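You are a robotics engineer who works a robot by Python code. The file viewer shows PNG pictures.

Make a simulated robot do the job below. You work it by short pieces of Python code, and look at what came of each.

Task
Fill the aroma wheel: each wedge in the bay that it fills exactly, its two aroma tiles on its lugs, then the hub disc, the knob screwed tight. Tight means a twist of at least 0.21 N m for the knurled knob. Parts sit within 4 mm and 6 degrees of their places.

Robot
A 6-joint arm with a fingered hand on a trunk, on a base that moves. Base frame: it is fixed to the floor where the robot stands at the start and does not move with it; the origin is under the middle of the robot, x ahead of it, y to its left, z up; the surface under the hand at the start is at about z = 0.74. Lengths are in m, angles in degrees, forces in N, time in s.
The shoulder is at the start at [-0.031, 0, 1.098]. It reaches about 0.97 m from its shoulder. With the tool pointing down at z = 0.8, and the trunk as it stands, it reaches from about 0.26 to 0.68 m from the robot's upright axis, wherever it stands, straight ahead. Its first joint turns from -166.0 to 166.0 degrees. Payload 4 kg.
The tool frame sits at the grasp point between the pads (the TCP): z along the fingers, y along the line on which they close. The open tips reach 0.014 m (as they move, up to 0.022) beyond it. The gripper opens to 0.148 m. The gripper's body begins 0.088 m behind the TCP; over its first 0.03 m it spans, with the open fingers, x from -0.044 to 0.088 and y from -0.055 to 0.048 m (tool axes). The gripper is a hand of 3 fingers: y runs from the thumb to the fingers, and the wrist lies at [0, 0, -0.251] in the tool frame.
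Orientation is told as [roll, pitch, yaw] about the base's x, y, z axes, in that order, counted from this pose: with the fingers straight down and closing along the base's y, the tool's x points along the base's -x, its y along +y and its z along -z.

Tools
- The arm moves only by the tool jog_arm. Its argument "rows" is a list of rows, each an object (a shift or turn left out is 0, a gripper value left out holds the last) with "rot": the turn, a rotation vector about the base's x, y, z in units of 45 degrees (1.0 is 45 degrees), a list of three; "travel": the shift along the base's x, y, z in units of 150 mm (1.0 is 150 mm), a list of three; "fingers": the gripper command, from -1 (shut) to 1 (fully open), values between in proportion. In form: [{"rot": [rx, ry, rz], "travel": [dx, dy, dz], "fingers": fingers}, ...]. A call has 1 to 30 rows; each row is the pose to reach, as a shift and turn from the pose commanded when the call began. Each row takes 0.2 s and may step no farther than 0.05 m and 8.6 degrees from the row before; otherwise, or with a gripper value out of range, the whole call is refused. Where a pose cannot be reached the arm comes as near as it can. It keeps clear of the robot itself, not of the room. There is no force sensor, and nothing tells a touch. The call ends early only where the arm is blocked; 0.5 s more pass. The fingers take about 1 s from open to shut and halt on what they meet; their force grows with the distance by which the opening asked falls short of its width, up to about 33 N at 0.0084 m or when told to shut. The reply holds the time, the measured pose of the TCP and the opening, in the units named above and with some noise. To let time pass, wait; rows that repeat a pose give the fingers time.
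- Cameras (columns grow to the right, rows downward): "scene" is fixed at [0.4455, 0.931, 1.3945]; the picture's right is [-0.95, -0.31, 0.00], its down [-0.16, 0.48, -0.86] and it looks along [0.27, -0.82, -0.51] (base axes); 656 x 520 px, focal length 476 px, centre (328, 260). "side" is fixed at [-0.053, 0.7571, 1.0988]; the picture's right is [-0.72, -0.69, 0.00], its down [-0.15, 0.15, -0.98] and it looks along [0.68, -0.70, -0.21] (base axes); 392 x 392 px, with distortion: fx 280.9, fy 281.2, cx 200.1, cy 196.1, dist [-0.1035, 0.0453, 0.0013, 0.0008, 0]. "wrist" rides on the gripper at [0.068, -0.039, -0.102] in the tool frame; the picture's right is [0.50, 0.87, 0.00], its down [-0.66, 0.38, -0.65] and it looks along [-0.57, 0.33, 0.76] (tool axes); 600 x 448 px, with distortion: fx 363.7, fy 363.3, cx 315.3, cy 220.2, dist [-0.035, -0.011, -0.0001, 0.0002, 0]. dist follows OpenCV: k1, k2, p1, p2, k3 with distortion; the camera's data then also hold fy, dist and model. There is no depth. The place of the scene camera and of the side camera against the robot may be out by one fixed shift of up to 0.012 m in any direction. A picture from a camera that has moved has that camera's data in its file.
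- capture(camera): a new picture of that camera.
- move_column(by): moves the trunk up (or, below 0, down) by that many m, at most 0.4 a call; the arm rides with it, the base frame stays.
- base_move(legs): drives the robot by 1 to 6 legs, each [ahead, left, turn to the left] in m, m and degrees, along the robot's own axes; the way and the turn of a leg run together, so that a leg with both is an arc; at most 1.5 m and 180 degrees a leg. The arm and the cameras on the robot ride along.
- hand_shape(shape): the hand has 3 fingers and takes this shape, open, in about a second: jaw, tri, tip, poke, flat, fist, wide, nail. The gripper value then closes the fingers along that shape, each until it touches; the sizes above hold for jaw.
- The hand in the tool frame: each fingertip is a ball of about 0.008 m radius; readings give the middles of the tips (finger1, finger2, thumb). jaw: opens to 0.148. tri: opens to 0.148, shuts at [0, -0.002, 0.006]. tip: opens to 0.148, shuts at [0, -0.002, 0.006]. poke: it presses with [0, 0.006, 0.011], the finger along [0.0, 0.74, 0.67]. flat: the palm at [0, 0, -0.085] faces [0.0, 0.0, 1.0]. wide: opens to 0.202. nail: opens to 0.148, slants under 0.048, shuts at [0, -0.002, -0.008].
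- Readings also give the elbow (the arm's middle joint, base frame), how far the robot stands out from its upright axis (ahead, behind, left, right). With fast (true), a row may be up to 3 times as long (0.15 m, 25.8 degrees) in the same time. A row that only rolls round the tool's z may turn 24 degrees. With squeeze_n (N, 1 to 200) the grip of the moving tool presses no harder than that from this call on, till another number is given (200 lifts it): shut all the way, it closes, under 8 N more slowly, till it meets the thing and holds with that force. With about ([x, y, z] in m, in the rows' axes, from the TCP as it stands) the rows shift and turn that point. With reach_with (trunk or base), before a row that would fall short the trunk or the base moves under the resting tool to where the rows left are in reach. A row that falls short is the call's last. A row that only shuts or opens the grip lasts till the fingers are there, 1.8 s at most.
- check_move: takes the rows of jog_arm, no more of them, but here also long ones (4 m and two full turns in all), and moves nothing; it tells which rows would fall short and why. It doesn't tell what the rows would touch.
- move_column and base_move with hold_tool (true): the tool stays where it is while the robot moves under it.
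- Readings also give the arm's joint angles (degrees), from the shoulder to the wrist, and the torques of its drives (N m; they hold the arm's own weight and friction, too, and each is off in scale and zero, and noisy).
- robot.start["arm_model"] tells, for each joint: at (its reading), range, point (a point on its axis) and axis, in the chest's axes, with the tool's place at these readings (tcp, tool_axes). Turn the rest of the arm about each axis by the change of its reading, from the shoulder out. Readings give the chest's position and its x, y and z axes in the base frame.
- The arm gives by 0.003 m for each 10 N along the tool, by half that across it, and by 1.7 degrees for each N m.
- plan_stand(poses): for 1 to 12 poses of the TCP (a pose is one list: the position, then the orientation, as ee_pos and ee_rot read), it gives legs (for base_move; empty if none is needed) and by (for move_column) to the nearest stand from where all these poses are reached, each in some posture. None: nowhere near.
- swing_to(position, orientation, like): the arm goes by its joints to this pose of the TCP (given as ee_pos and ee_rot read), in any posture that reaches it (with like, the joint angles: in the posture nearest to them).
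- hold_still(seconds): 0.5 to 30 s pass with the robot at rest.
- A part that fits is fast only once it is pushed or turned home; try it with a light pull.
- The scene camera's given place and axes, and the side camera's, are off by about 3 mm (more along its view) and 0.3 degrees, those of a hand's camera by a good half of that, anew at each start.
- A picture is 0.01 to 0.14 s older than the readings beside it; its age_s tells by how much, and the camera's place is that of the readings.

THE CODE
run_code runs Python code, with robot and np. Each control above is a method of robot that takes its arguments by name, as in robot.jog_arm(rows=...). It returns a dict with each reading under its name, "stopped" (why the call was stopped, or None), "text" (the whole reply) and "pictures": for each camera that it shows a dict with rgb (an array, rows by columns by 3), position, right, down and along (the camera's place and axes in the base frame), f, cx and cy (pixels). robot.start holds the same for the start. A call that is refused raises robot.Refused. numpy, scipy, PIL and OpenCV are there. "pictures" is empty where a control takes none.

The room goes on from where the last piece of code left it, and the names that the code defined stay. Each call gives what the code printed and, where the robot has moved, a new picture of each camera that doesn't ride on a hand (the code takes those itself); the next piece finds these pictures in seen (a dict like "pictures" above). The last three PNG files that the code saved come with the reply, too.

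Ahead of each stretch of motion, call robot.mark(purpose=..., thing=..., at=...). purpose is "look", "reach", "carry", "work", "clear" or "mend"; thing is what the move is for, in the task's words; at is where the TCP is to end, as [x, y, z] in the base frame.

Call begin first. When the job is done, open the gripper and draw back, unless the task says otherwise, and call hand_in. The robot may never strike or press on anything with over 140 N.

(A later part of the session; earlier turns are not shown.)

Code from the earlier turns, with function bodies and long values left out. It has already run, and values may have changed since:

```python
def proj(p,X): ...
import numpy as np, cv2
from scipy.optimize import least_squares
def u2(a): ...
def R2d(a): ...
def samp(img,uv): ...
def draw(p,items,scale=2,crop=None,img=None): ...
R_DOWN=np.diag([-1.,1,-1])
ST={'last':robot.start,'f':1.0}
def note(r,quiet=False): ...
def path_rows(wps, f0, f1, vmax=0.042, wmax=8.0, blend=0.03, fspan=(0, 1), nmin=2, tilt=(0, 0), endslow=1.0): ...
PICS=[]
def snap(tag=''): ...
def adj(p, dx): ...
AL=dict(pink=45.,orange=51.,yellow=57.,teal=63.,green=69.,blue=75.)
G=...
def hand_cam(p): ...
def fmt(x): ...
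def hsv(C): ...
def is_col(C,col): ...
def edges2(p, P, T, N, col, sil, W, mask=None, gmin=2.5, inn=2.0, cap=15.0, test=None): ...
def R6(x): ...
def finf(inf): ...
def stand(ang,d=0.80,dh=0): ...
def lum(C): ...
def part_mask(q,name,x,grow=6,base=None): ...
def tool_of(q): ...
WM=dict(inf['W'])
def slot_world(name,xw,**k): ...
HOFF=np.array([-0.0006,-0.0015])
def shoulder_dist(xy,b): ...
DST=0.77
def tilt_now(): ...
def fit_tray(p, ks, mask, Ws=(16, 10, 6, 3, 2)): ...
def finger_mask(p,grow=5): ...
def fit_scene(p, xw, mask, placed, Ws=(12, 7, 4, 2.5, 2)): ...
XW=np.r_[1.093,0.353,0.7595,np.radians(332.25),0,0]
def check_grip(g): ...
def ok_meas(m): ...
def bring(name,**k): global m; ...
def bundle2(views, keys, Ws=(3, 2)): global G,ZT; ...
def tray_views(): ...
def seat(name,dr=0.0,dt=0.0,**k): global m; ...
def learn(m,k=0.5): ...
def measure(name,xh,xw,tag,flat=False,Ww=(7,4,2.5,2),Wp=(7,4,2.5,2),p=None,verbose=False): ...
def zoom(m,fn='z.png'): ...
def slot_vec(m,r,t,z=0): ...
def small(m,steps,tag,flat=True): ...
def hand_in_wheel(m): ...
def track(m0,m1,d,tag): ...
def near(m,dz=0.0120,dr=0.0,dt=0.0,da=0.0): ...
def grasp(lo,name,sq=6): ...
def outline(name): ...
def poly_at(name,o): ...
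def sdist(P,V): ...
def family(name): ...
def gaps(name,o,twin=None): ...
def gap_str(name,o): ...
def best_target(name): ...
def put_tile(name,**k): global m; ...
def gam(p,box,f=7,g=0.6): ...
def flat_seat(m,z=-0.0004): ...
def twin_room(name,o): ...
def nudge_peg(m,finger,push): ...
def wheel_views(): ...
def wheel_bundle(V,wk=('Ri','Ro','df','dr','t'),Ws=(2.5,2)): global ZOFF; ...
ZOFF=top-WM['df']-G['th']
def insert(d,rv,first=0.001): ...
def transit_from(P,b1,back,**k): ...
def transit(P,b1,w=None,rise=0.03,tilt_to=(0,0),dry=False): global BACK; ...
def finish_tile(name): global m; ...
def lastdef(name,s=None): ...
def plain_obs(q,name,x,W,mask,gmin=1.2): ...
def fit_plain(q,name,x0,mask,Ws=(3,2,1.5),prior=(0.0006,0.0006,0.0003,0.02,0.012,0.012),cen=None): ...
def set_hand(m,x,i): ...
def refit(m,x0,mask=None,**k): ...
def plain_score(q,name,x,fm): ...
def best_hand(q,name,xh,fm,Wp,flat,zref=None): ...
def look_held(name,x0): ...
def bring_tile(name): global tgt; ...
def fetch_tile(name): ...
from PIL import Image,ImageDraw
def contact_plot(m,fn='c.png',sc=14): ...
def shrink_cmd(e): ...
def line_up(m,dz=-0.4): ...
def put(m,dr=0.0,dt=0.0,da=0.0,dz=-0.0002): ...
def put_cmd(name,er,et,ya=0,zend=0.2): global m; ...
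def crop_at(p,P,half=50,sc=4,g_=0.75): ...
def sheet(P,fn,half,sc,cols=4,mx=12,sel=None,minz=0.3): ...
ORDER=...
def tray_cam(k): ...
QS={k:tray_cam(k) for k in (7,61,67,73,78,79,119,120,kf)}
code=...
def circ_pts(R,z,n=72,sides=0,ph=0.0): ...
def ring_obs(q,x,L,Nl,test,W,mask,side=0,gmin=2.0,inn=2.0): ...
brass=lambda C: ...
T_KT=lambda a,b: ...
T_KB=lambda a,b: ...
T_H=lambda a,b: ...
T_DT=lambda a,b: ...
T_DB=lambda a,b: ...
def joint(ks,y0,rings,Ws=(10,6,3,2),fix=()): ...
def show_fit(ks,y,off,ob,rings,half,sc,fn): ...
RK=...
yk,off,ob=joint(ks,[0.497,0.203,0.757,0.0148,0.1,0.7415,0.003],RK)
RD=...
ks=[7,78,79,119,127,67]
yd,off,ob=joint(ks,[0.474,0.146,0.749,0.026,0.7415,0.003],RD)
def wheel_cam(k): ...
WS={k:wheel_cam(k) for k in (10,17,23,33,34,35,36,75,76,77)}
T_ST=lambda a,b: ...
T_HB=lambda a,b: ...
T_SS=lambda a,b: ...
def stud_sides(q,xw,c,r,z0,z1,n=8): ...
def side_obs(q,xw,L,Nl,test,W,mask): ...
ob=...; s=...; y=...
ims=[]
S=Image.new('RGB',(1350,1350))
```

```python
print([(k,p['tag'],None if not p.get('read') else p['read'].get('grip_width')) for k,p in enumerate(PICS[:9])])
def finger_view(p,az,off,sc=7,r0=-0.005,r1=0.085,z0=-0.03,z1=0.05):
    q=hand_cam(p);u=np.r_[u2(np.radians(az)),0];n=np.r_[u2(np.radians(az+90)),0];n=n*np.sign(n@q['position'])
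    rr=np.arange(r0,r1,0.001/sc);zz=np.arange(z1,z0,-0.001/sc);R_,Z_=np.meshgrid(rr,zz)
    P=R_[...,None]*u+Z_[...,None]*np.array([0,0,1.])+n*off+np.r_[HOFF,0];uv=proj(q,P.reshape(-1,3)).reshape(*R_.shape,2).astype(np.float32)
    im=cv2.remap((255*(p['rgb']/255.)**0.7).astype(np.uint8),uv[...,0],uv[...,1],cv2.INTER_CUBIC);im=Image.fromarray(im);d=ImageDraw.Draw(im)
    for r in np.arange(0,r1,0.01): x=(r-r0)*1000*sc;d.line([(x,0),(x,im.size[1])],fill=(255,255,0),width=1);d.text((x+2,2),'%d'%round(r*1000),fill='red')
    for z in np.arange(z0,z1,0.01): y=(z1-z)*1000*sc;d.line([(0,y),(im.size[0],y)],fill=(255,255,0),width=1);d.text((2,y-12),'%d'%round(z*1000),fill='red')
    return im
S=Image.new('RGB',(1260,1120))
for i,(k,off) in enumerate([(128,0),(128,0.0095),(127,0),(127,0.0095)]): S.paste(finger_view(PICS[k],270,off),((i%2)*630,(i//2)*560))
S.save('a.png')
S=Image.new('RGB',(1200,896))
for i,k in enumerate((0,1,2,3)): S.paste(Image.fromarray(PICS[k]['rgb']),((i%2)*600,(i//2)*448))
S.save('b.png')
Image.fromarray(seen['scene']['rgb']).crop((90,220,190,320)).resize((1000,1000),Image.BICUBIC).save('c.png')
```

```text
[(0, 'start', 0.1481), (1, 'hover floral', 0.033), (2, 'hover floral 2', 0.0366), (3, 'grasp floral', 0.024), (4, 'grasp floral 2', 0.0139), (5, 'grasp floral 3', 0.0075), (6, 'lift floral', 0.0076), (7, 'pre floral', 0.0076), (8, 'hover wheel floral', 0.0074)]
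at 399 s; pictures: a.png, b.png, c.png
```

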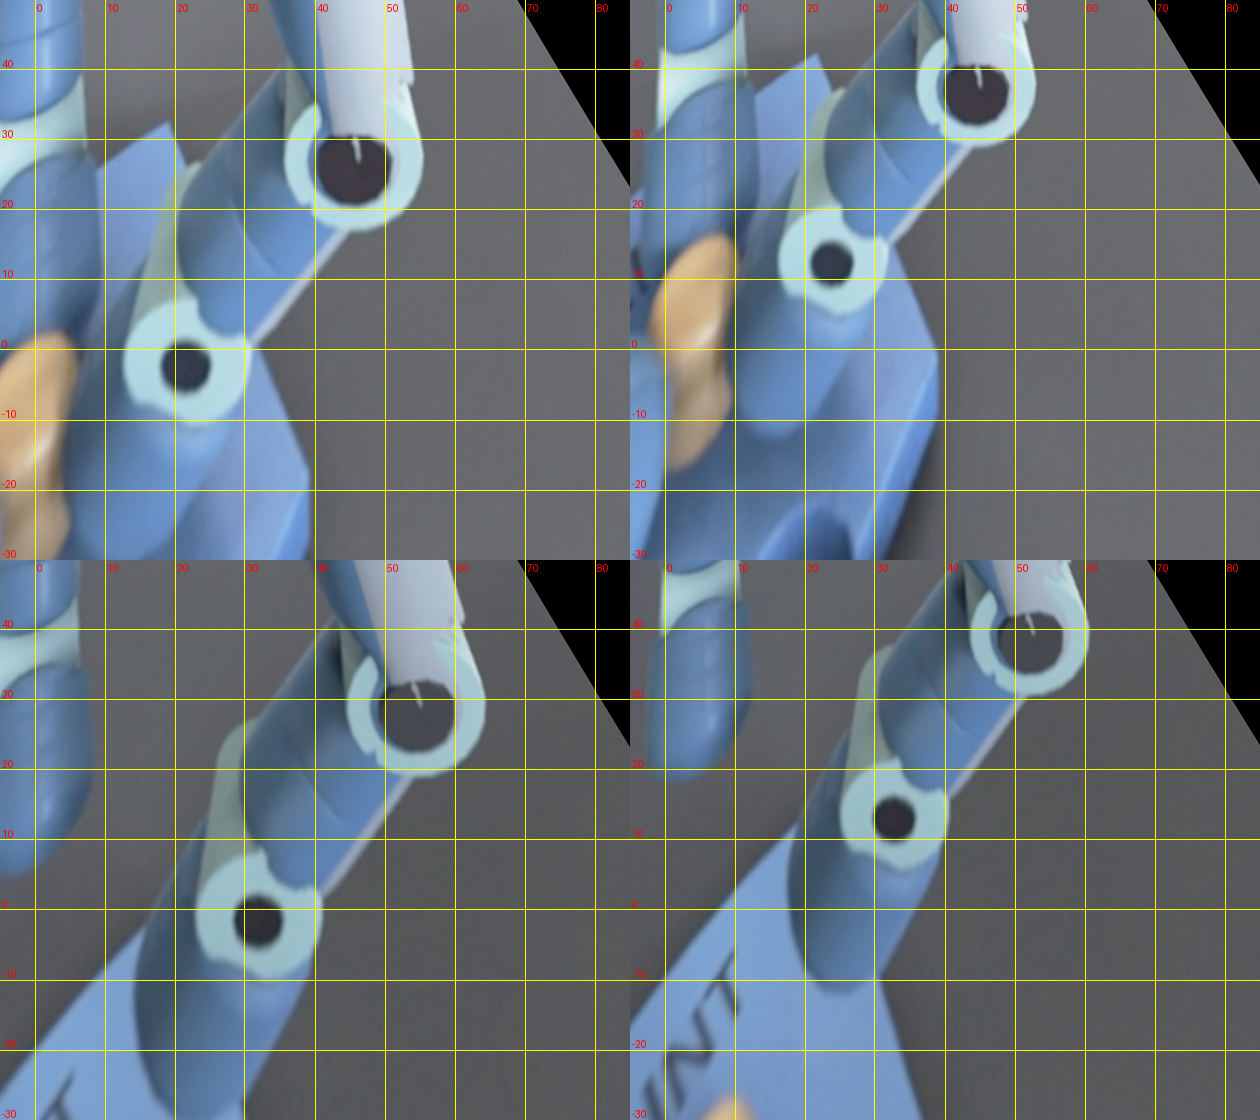

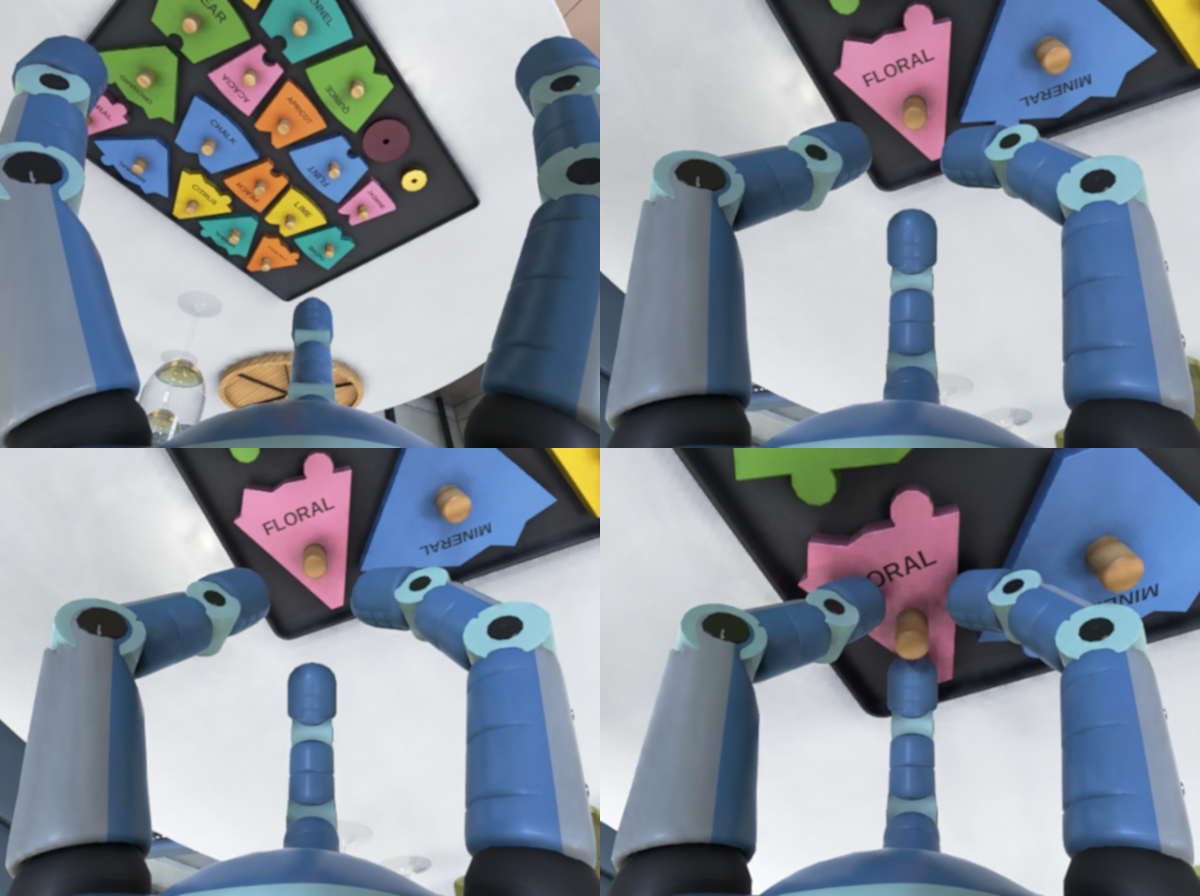

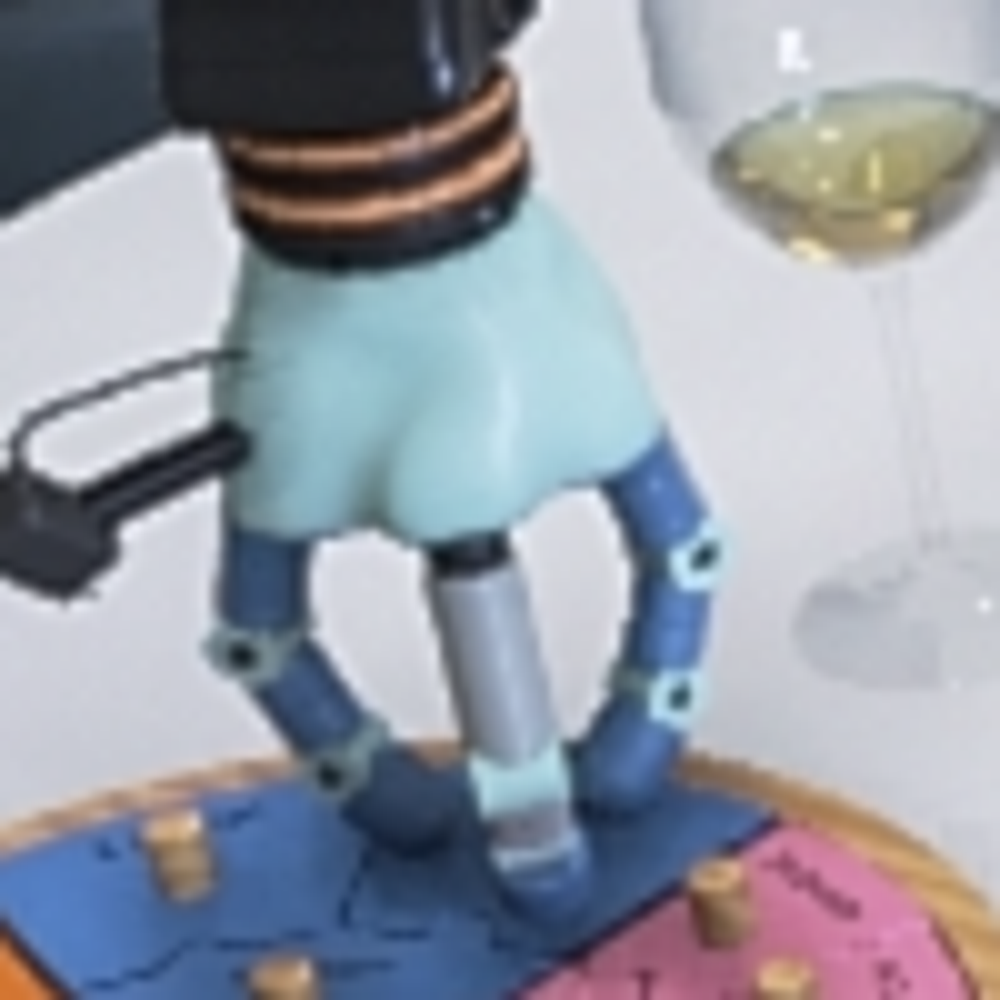

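```python
S=Image.new('RGB',(1260,1680))
for i,(k,az) in enumerate([(114,270),(114,150),(116,270),(116,150),(124,270),(124,150)]): S.paste(finger_view(PICS[k],az,0.0095),((i%2)*630,(i//2)*560))
S.save('a.png')
# the far finger's outline in its own plane: tangent ray to the tip
for k in (127,133,118,2,1,0):
    p=PICS[k];q=hand_cam(p);tp=np.array(p['read']['fingertips'][1]);c=R_DOWN@tp;c[:2]+=HOFF;u=np.r_[u2(np.radians(30)),0]
    d=c-q['position'];d/=np.linalg.norm(d);nrm=np.cross(np.cross(u,[0,0,1.]),d);nrm*=-np.sign(nrm[2]);ts=np.arange(0.002,0.018,0.0002)
    C=samp(p['rgb'].astype(np.float32),proj(q,c+ts[:,None]*nrm));gd=np.linalg.norm(np.gradient(C,axis=0),axis=1);print(k,p['tag'],np.round(c*1000,1),np.round(nrm,2),'edge at',round(ts[gd.argmax()]*1000,1))
print(robot.start['text'])
```

```text
127 hover flint [19.   9.4 -5.6] [-0.64 -0.37 -0.68] edge at 10.0
133 released flint [18.8  9.9 -7. ] [-0.64 -0.37 -0.68] edge at 12.0
118 released apricot 3 [18.8  9.7 -5.7] [-0.64 -0.37 -0.68] edge at 11.8
2 hover floral 2 [21.6 11.2 -5.7] [-0.63 -0.36 -0.69] edge at 10.2
1 hover floral [10.3  3.9 -1.4] [-0.66 -0.38 -0.65] edge at 13.6
0 start [70.4 39.4 -5.6] [-0.48 -0.28 -0.83] edge at 15.0
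time: 0.0
ee_pos: [0.4107, 0.0175, 1.0117]
ee_rot: [0.0, 0.1, 0.0]
grip_width: 0.1481
shape: jaw
fingertips: [[0.0708, 0.0412, 0.0057], [-0.071, 0.0409, 0.0056], [0.0002, -0.0821, 0.0054]]
joint angles: [-2.5, 8.2, 0.0, 111.1, -0.5, 51.8, -87.3]
joint torques: [-1.91, -12.81, 0.16, -5.66, -0.16, -0.01, 0.32]
elbow: [0.1133, 0.002, 1.4447]
trunk travel left (down, up): [-0.25, 0.067]
robot x, y, heading: [-0.0009, -0.0029, -0.1]
stands out: [0.493, 0.293, 0.334, 0.26]
chest position: [-0.06, -0.0001, 1.1035]
chest axes: [[0.988, 0.0, -0.1541], [0.0, 1.0, 0.0], [0.1541, 0.0, 0.988]]
at 399 s; pictures: a.png
```

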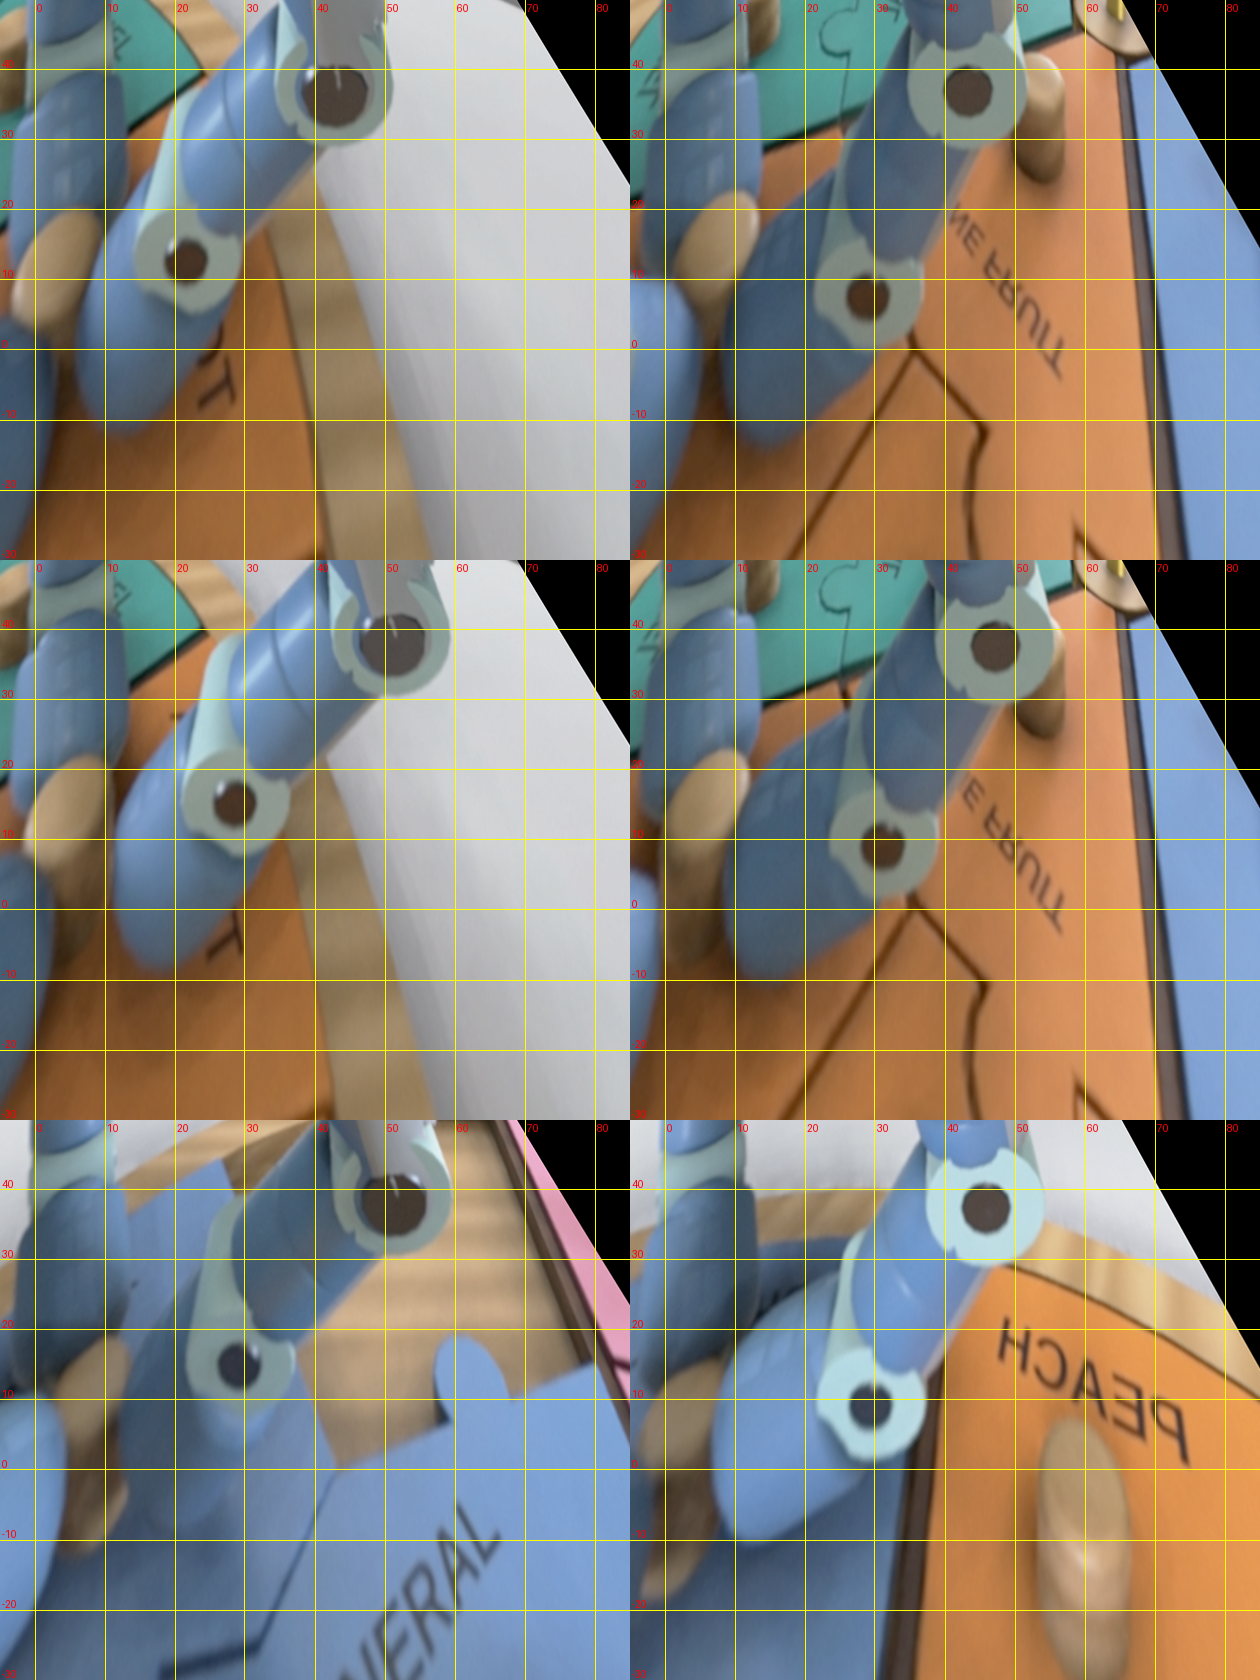

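```python
def plane_view(q,c,half,z,sc=5):
    xs=np.arange(-half,half,0.001/sc);X,Y=np.meshgrid(c[0]+xs,c[1]-xs);P=np.c_[X.ravel(),Y.ravel(),np.full(X.size,z)]
    uv=proj(q,P).reshape(*X.shape,2).astype(np.float32);im=Image.fromarray(cv2.remap((255*(q['rgb']/255.)**0.55).astype(np.uint8),uv[...,0],uv[...,1],cv2.INTER_CUBIC));d=ImageDraw.Draw(im)
    for v in np.arange(-half,half,0.02):
        a=(v+half)*1000*sc;d.line([(a,0),(a,12)],fill='yellow');d.line([(0,a),(12,a)],fill='yellow');d.text((a+2,12),'%.3f'%(c[0]+v),fill='red');d.text((14,a),'%.3f'%(c[1]-v),fill='red')
    return im
p0=PICS[0];dx,med,n_=fit_tray(p0,ORDER,np.zeros((448,600),np.uint8));q0=adj(p0,dx)
plane_view(q0,(0.48,0.18),0.1,0.748).save('a.png');plane_view(QS[78],(0.48,0.18),0.1,0.748).save('b.png')
PEGS={k:slot_world(k,XW)[:2]-XW[:2] for k in ORDER[:6]};print({k:round(np.degrees(np.arctan2(v[1],v[0]))%360,1) for k,v in PEGS.items()},AL)
def peg_clear(yaw,rb=0.040):
    c=1
    for a in (150,30,270):
        u=u2(np.radians(a+yaw))
        for o in PEGS.values(): s=np.clip(o@u,0.03,rb+0.006);c=min(c,np.linalg.norm(o-s*u)-0.0095-0.0061)
    return c
print([(y_,round(peg_clear(y_)*1000,1)) for y_ in range(0,120,3)])
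for a in (100,103,105,107,109): b=stand(a,DST);print(a,[round(shoulder_dist(x_,b),3) for x_ in (yd[:2],yk[:2],XW[:2])])
```

```text
{'floral': np.float64(234.7), 'stone': np.float64(357.7), 'citrus': np.float64(114.7), 'herbal': np.float64(54.7), 'orchard': np.float64(177.7), 'mineral': np.float64(294.7)} {'pink': 45.0, 'orange': 51.0, 'yellow': 57.0, 'teal': 63.0, 'green': 69.0, 'blue': 75.0}
[(0, np.float64(5.3)), (3, np.float64(2.9)), (6, np.float64(0.5)), (9, np.float64(-1.9)), (12, np.float64(-4.3)), (15, np.float64(-6.6)), (18, np.float64(-8.8)), (21, np.float64(-10.6)), (24, np.float64(-11.7)), (27, np.float64(-11.7)), (30, np.float64(-11.3)), (33, np.float64(-9.7)), (36, np.float64(-7.7)), (39, np.float64(-5.4)), (42, np.float64(-3.1)), (45, np.float64(-0.7)), (48, np.float64(1.7)), (51, np.float64(4.1)), (54, np.float64(6.5)), (57, np.float64(7.6)), (60, np.float64(5.3)), (63, np.float64(2.9)), (66, np.float64(0.5)), (69, np.float64(-1.9)), (72, np.float64(-4.3)), (75, np.float64(-6.6)), (78, np.float64(-8.8)), (81, np.float64(-10.6)), (84, np.float64(-11.7)), (87, np.float64(-11.7)), (90, np.float64(-11.3)), (93, np.float64(-9.7)), (96, np.float64(-7.7)), (99, np.float64(-5.4)), (102, np.float64(-3.1)), (105, np.float64(-0.7)), (108, np.float64(1.7)), (111, np.float64(4.1)), (114, np.float64(6.5)), (117, np.float64(7.6))]
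100 [np.float64(0.74), np.float64(0.678), np.float64(0.602)]
103 [np.float64(0.719), np.float64(0.657), np.float64(0.62)]
105 [np.float64(0.704), np.float64(0.643), np.float64(0.633)]
107 [np.float64(0.69), np.float64(0.628), np.float64(0.646)]
109 [np.float64(0.675), np.float64(0.614), np.float64(0.659)]
at 399 s; pictures: a.png, b.png
```

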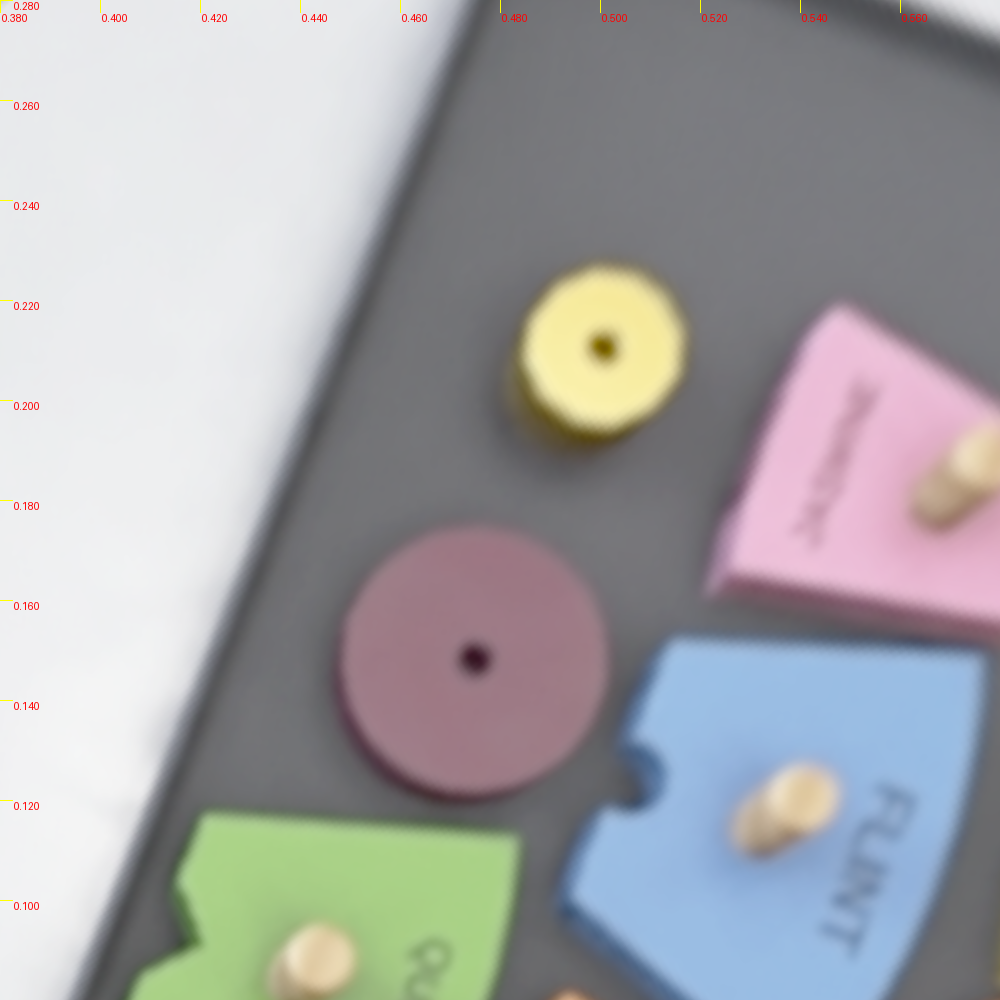

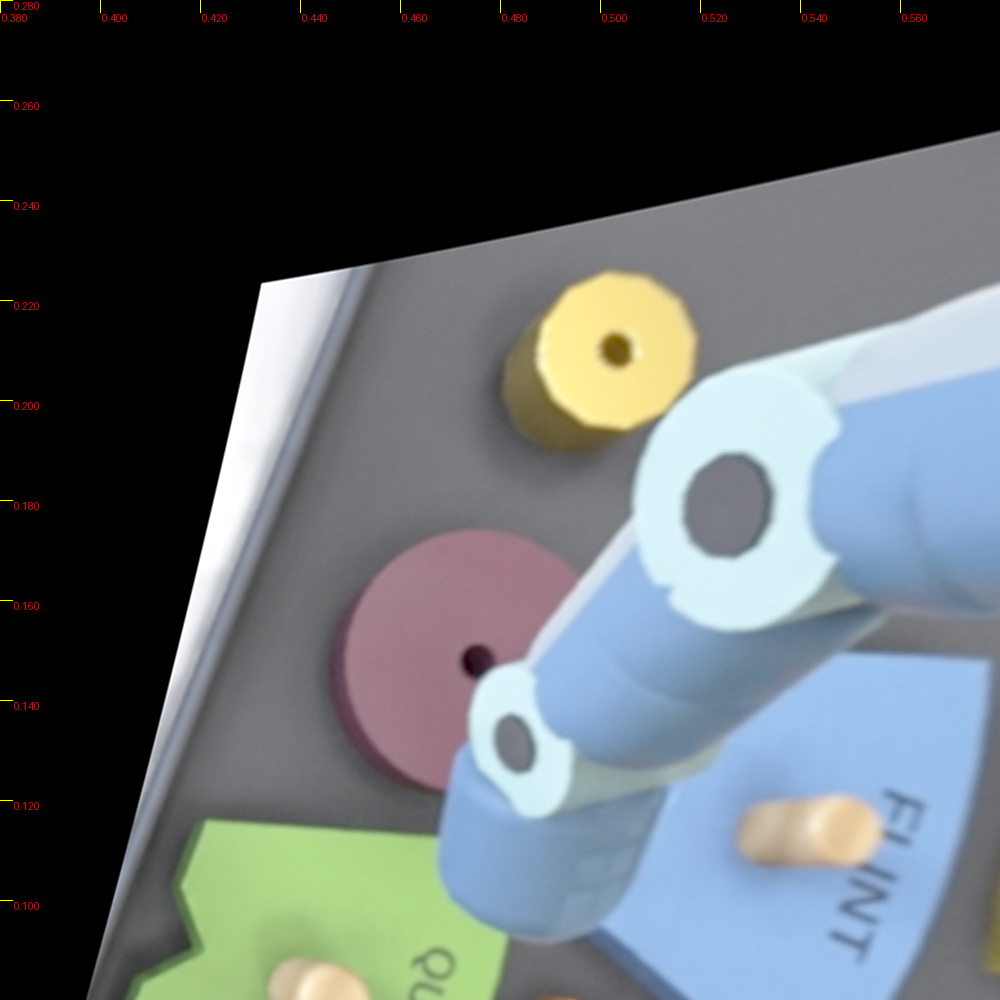

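```python
code='''
DR,DT,DH=0.02592,0.0095,0.00362
not_finger=lambda b:~((hsv(b)[0]>150)&(hsv(b)[0]<235)&(hsv(b)[1]>0.22)&(hsv(b)[2]>0.12))
def disc_rings(): return [(*circ_pts(DR,0,90),T_DT,0,1.0,2.0),(*circ_pts(DR,-DT,90),T_DB,1,0.5,2.0),(*circ_pts(DH,0,16),T_H,0,0.6,1.5)]
def fit_round(q,rings,x0,mask,Ws=(12,7,4,2.5,2),prior=(0.01,0.01,0.003,1e-5,0.002,0.002),cen=None):
    x=np.array(x0,float);cen=x.copy() if cen is None else np.array(cen,float);pr=np.array(prior)
    for Wd in Ws:
        ob=[]
        for ri,(L,Nl,test,side,w,inn) in enumerate(rings):
            if ri and Wd>5: continue
            I,E,m_,con=ring_obs(q,x,L,Nl,test,min(Wd,3) if inn<2 else Wd,mask,side,inn=inn);ob.append((L[I],E,m_,con,np.full(len(I),w),np.full(len(I),ri)))
        L,E,m_,con,w,K=[np.concatenate(a) for a in zip(*ob)]
        f=lambda y:((proj(q,L@R6(y).T+y[:3])-E)*m_).sum(1)+G['eb']*con
        s=least_squares(lambda y:np.r_[f(y)*w,(y-cen)/pr*0.3],x,loss='soft_l1' if Wd>3 else 'cauchy',f_scale=0.4,x_scale=[1e-3]*3+[0.02]*3);x=s.x
    r=f(x);sd=np.sqrt(np.diag(np.linalg.inv(s.jac.T@s.jac)))*0.3
    return x,dict(n=len(r),med=round(float(np.median(abs(r))),2),inl=int((abs(r)<0.7).sum()),E=E,sd=sd,r=r,K=K)
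def round_draw(q,rings,x): return [(proj(q,r[0]@R6(x).T+x[:3]),(255,255,255) if i!=1 else (0,255,255)) for i,r in enumerate(rings)]
'''
exec(code);open('geo.py','a').write(code)
bS=stand(109,DST);P1=np.r_[yd[:2],0.83,-160.0]
robot.mark(purpose='reach',thing='hub disc',at=[float(yd[0]),float(yd[1]),0.759])
transit(P1,bS,w=0.064)
p=snap('hover disc');Image.fromarray(p['rgb']).resize((1200,896),Image.BICUBIC).save('a.png')
x,i=fit_round(p,disc_rings(),np.r_[yd[:3],0,0,0],np.zeros((448,600),np.uint8),Ws=(20,12,7,4,2.5,2));print(fmt(x),finf(i));tw,Rw=tool_of(p);print(tw)
draw(p,round_draw(p,disc_rings(),x)+[(i['E'],(0,255,0))],4,(160,0,480,240)).save('b.png')
```

```text
transit d [-0.586  0.009  0.049] turn -39 j7 -30 bow 0.00 glass 0.032 arc [0.299 0.767]
base [0.6208, 0.7793, -71.1] for [  0.626   0.778 -71.   ] [] None
{'stopped': None, 'time': 405.4, 'ee_pos': [0.4718, 0.1476, 0.8325], 'ee_rot': [-0.1, 0.1, -160.1], 'grip_width': 0.0636, 'robot x, y, heading': [0.6208, 0.7793, -71.1]}
 j [31.2, 58.4, 0.0, 52.9, 5.2, 61.3, -34.3] tq [0.53, -23.4, 0.07, -5.71, -0.21, -0.06, 0.35] tips [[0.0342, 0.0204, 0.0057], [-0.0348, 0.0204, 0.0066], [-0.0002, -0.04, 0.0067]]
xyz [474.44 149.01 750.06] yaw -0.00 tilt [-0.  0.] n 132 inl 131 med 0.09 sd [0.04 0.05 0.14] [0.  0.1 0.1]
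[0.47265699 0.14806043 0.83219535]
at 405 s; pictures: scene, side, a.png, b.png
```

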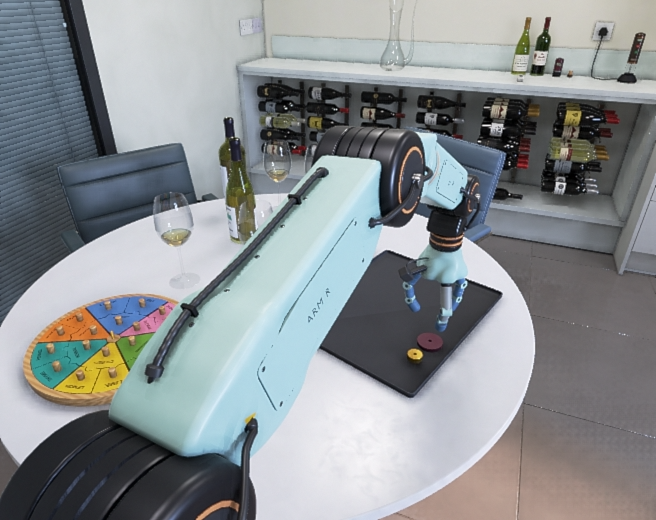

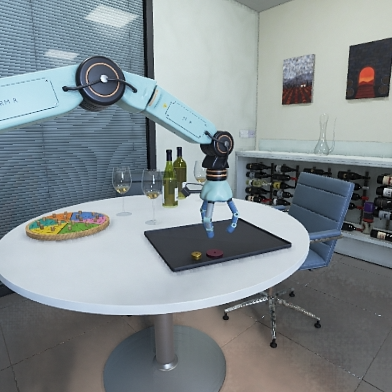

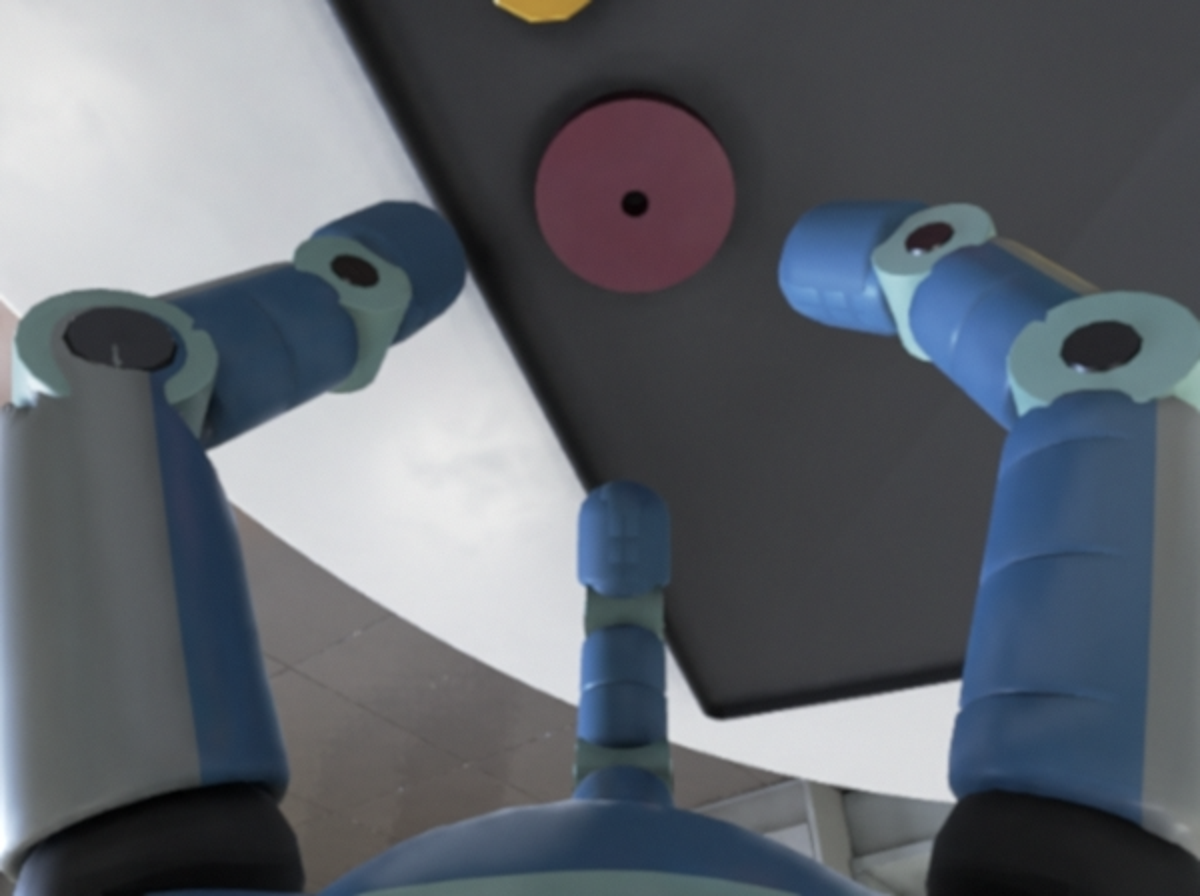

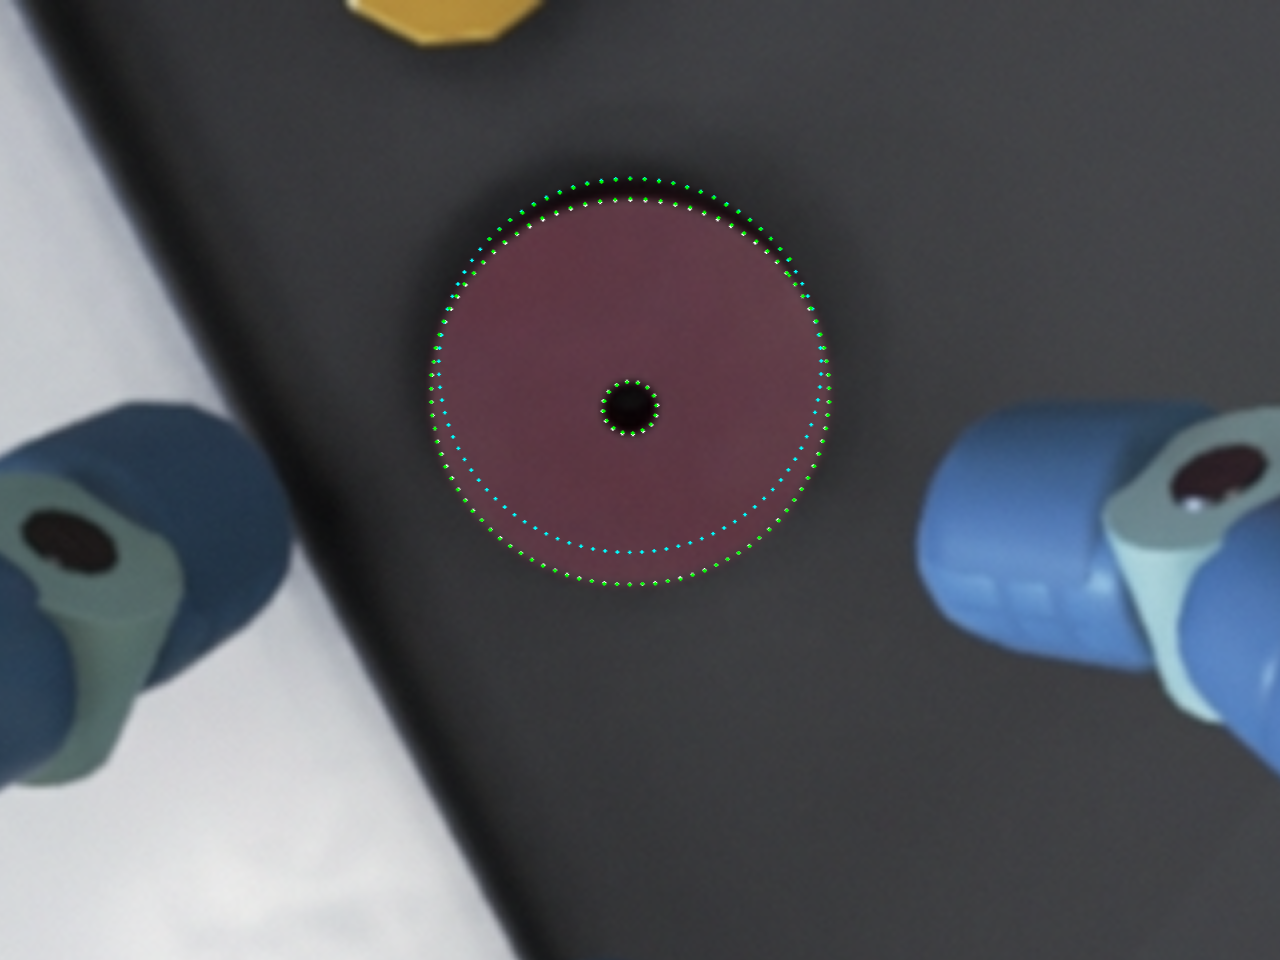

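```python
yaw=np.arctan2(Rw[1,0],Rw[0,0]);d=x[:3]-np.r_[R2d(yaw)@HOFF,-0.0079]-tw;print(np.round(d*1000,1))
rows=path_rows([[d[0]*0.9,d[1]*0.9,d[2]*0.55,0],[*d,0]],ST['f'],ST['f'],vmax=0.025,endslow=1.9,tilt=-tilt_now());rows.append(dict(rows[-1]));print([round(r_['travel'][2]*150,1) for r_ in rows])
note(robot.jog_arm(rows=rows))
p=snap('at disc');q=hand_cam(p);Image.fromarray(p['rgb']).resize((1200,896),Image.BICUBIC).save('a.png')
xh,i=fit_round(q,disc_rings(),np.r_[HOFF,-0.008,0,0,0],np.zeros((448,600),np.uint8),Ws=(12,7,4,2.5,2),prior=(0.01,0.01,0.003,1e-5,0.004,0.004));print(fmt(xh),finf(i))
draw(q,round_draw(q,disc_rings(),xh)+[(i['E'],(0,255,0))],4,(160,70,480,310)).save('b.png')
```

```text
[  1.7  -0.7 -74.2]
[-8.9, -29.0, -48.4, -62.4, -71.0, -74.2, -74.2]
{'stopped': None, 'time': 406.8, 'ee_pos': [0.4734, 0.1463, 0.759], 'ee_rot': [-0.1, 0.1, -160.1], 'grip_width': 0.0636, 'robot x, y, heading': [0.6204, 0.7792, -71.1]}
 j [30.5, 65.7, 0.0, 50.2, 5.4, 56.6, -34.1] tq [0.12, -22.9, 0.34, -5.05, 0.01, 0.04, 0.23] tips [[0.0342, 0.0204, 0.0057], [-0.0348, 0.0204, 0.0066], [-0.0002, -0.04, 0.0067]]
xyz [-1.  -1.4 -9.2] yaw -0.00 tilt [-0.01  0.05] n 113 inl 113 med 0.08 sd [0.05 0.03 0.09] [0.   0.11 0.11]
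at 407 s; pictures: scene, side, a.png, b.png
```

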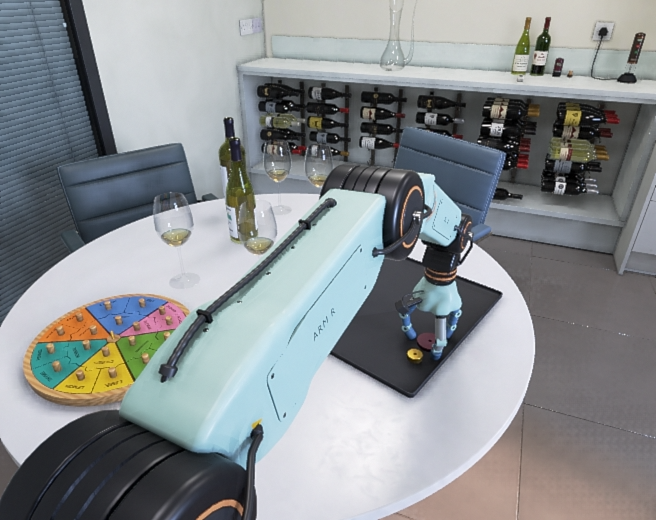

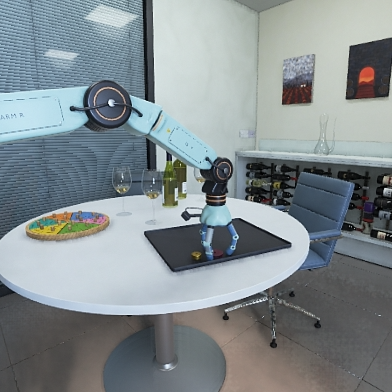

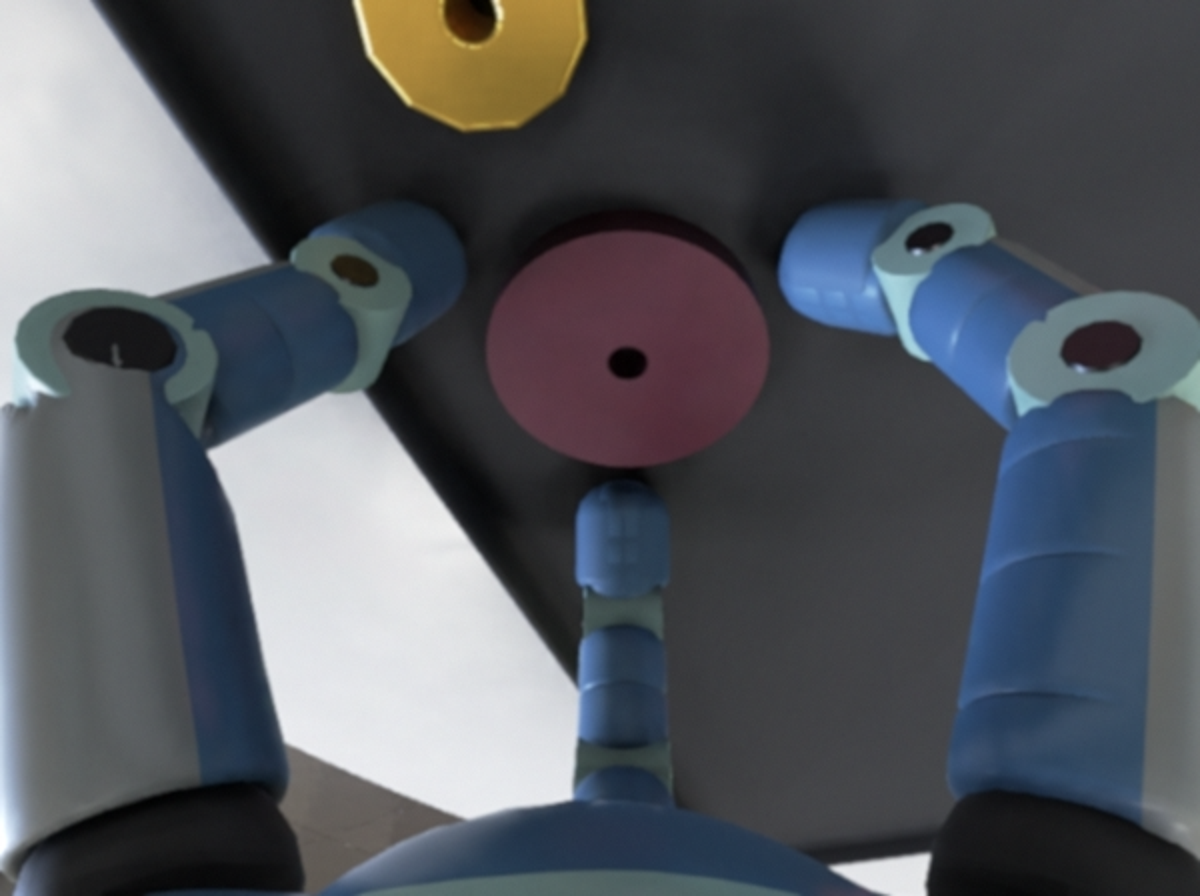

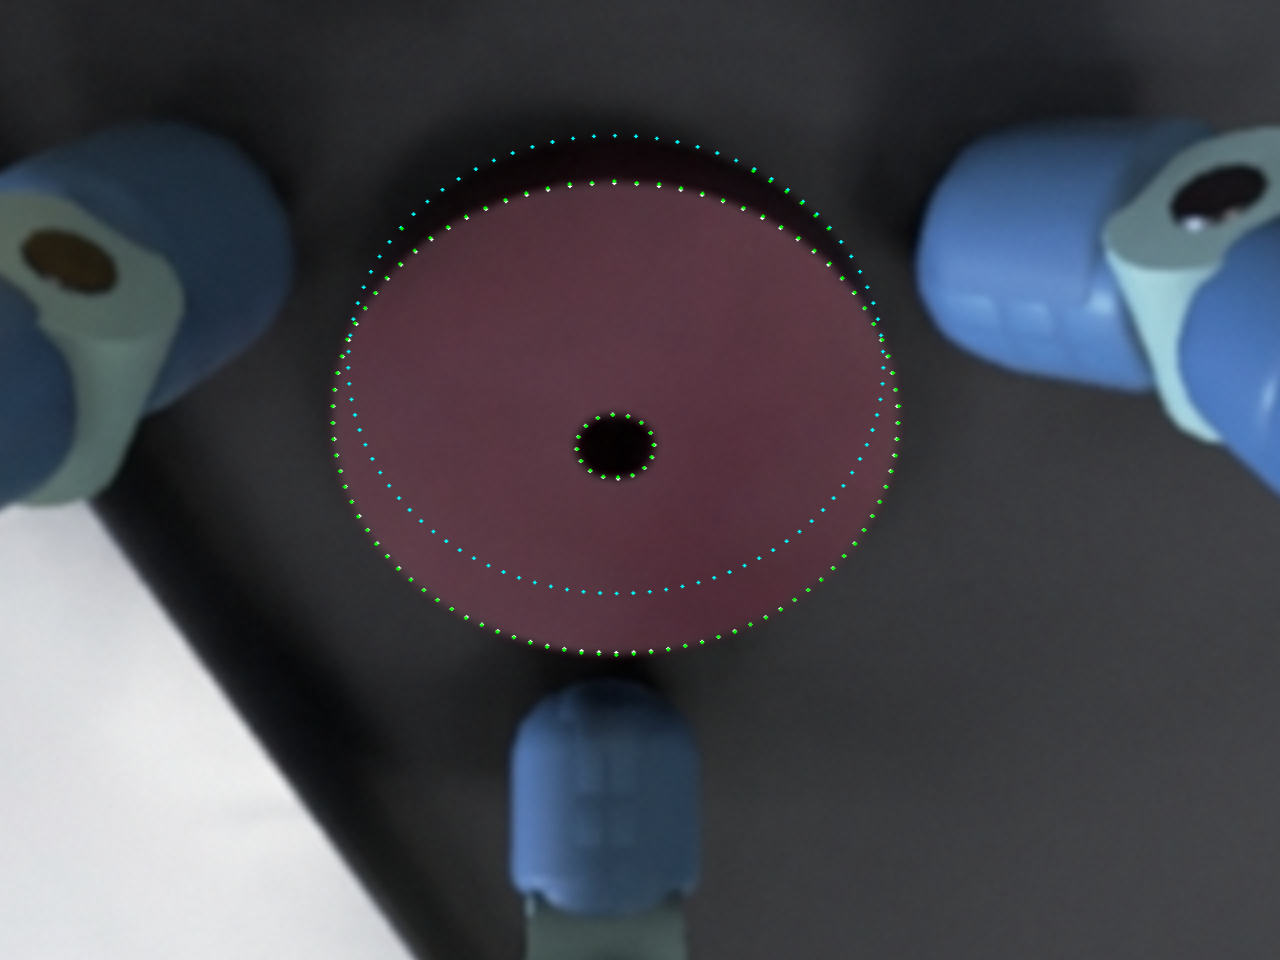

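```python
note(robot.jog_arm(rows=[{'fingers':-1.0},{'fingers':-1.0}],squeeze_n=7));ST['f']=-1.0
p=snap('grasp disc');q=hand_cam(p);Image.fromarray(p['rgb']).resize((1200,896),Image.BICUBIC).save('a.png')
def colour_fingers(p,grow=3):
    h,s,v=hsv(p['rgb'].astype(np.float32));mk=(((h>140)&(h<235)&(s>0.2)&(v>0.1))).astype(np.uint8)*255
    mk=cv2.morphologyEx(mk,cv2.MORPH_OPEN,np.ones((3,3),np.uint8));mk=cv2.morphologyEx(mk,cv2.MORPH_CLOSE,np.ones((9,9),np.uint8));return cv2.dilate(mk,np.ones((2*grow+1,2*grow+1),np.uint8))
FM=colour_fingers(p)
xh,i=fit_round(q,disc_rings(),xh,FM,Ws=(12,7,4,2.5,2),prior=(0.01,0.01,0.003,1e-5,0.05,0.05));print(fmt(xh),finf(i))
draw(q,round_draw(q,disc_rings(),xh)+[(i['E'],(0,255,0))],4,(160,70,480,310)).save('b.png')
```

```text
{'stopped': None, 'time': 408.1, 'ee_pos': [0.4734, 0.1464, 0.7587], 'ee_rot': [-0.1, 0.1, -160.1], 'grip_width': 0.0462, 'robot x, y, heading': [0.6204, 0.7791, -71.1]}
 j [30.5, 65.7, 0.0, 50.3, 5.4, 56.6, -34.2] tq [0.06, -22.06, 0.42, -5.74, -0.2, 0.05, 0.3] tips [[0.0268, 0.0162, 0.0048], [-0.0278, 0.0165, 0.005], [0.0005, -0.0293, 0.0056]]
xyz [ 0.26  0.59 -9.12] yaw -0.00 tilt [-0.34  0.09] n 87 inl 85 med 0.09 sd [0.08 0.05 0.13] [0.   0.15 0.17]
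at 408 s; pictures: scene, side, a.png, b.png
```

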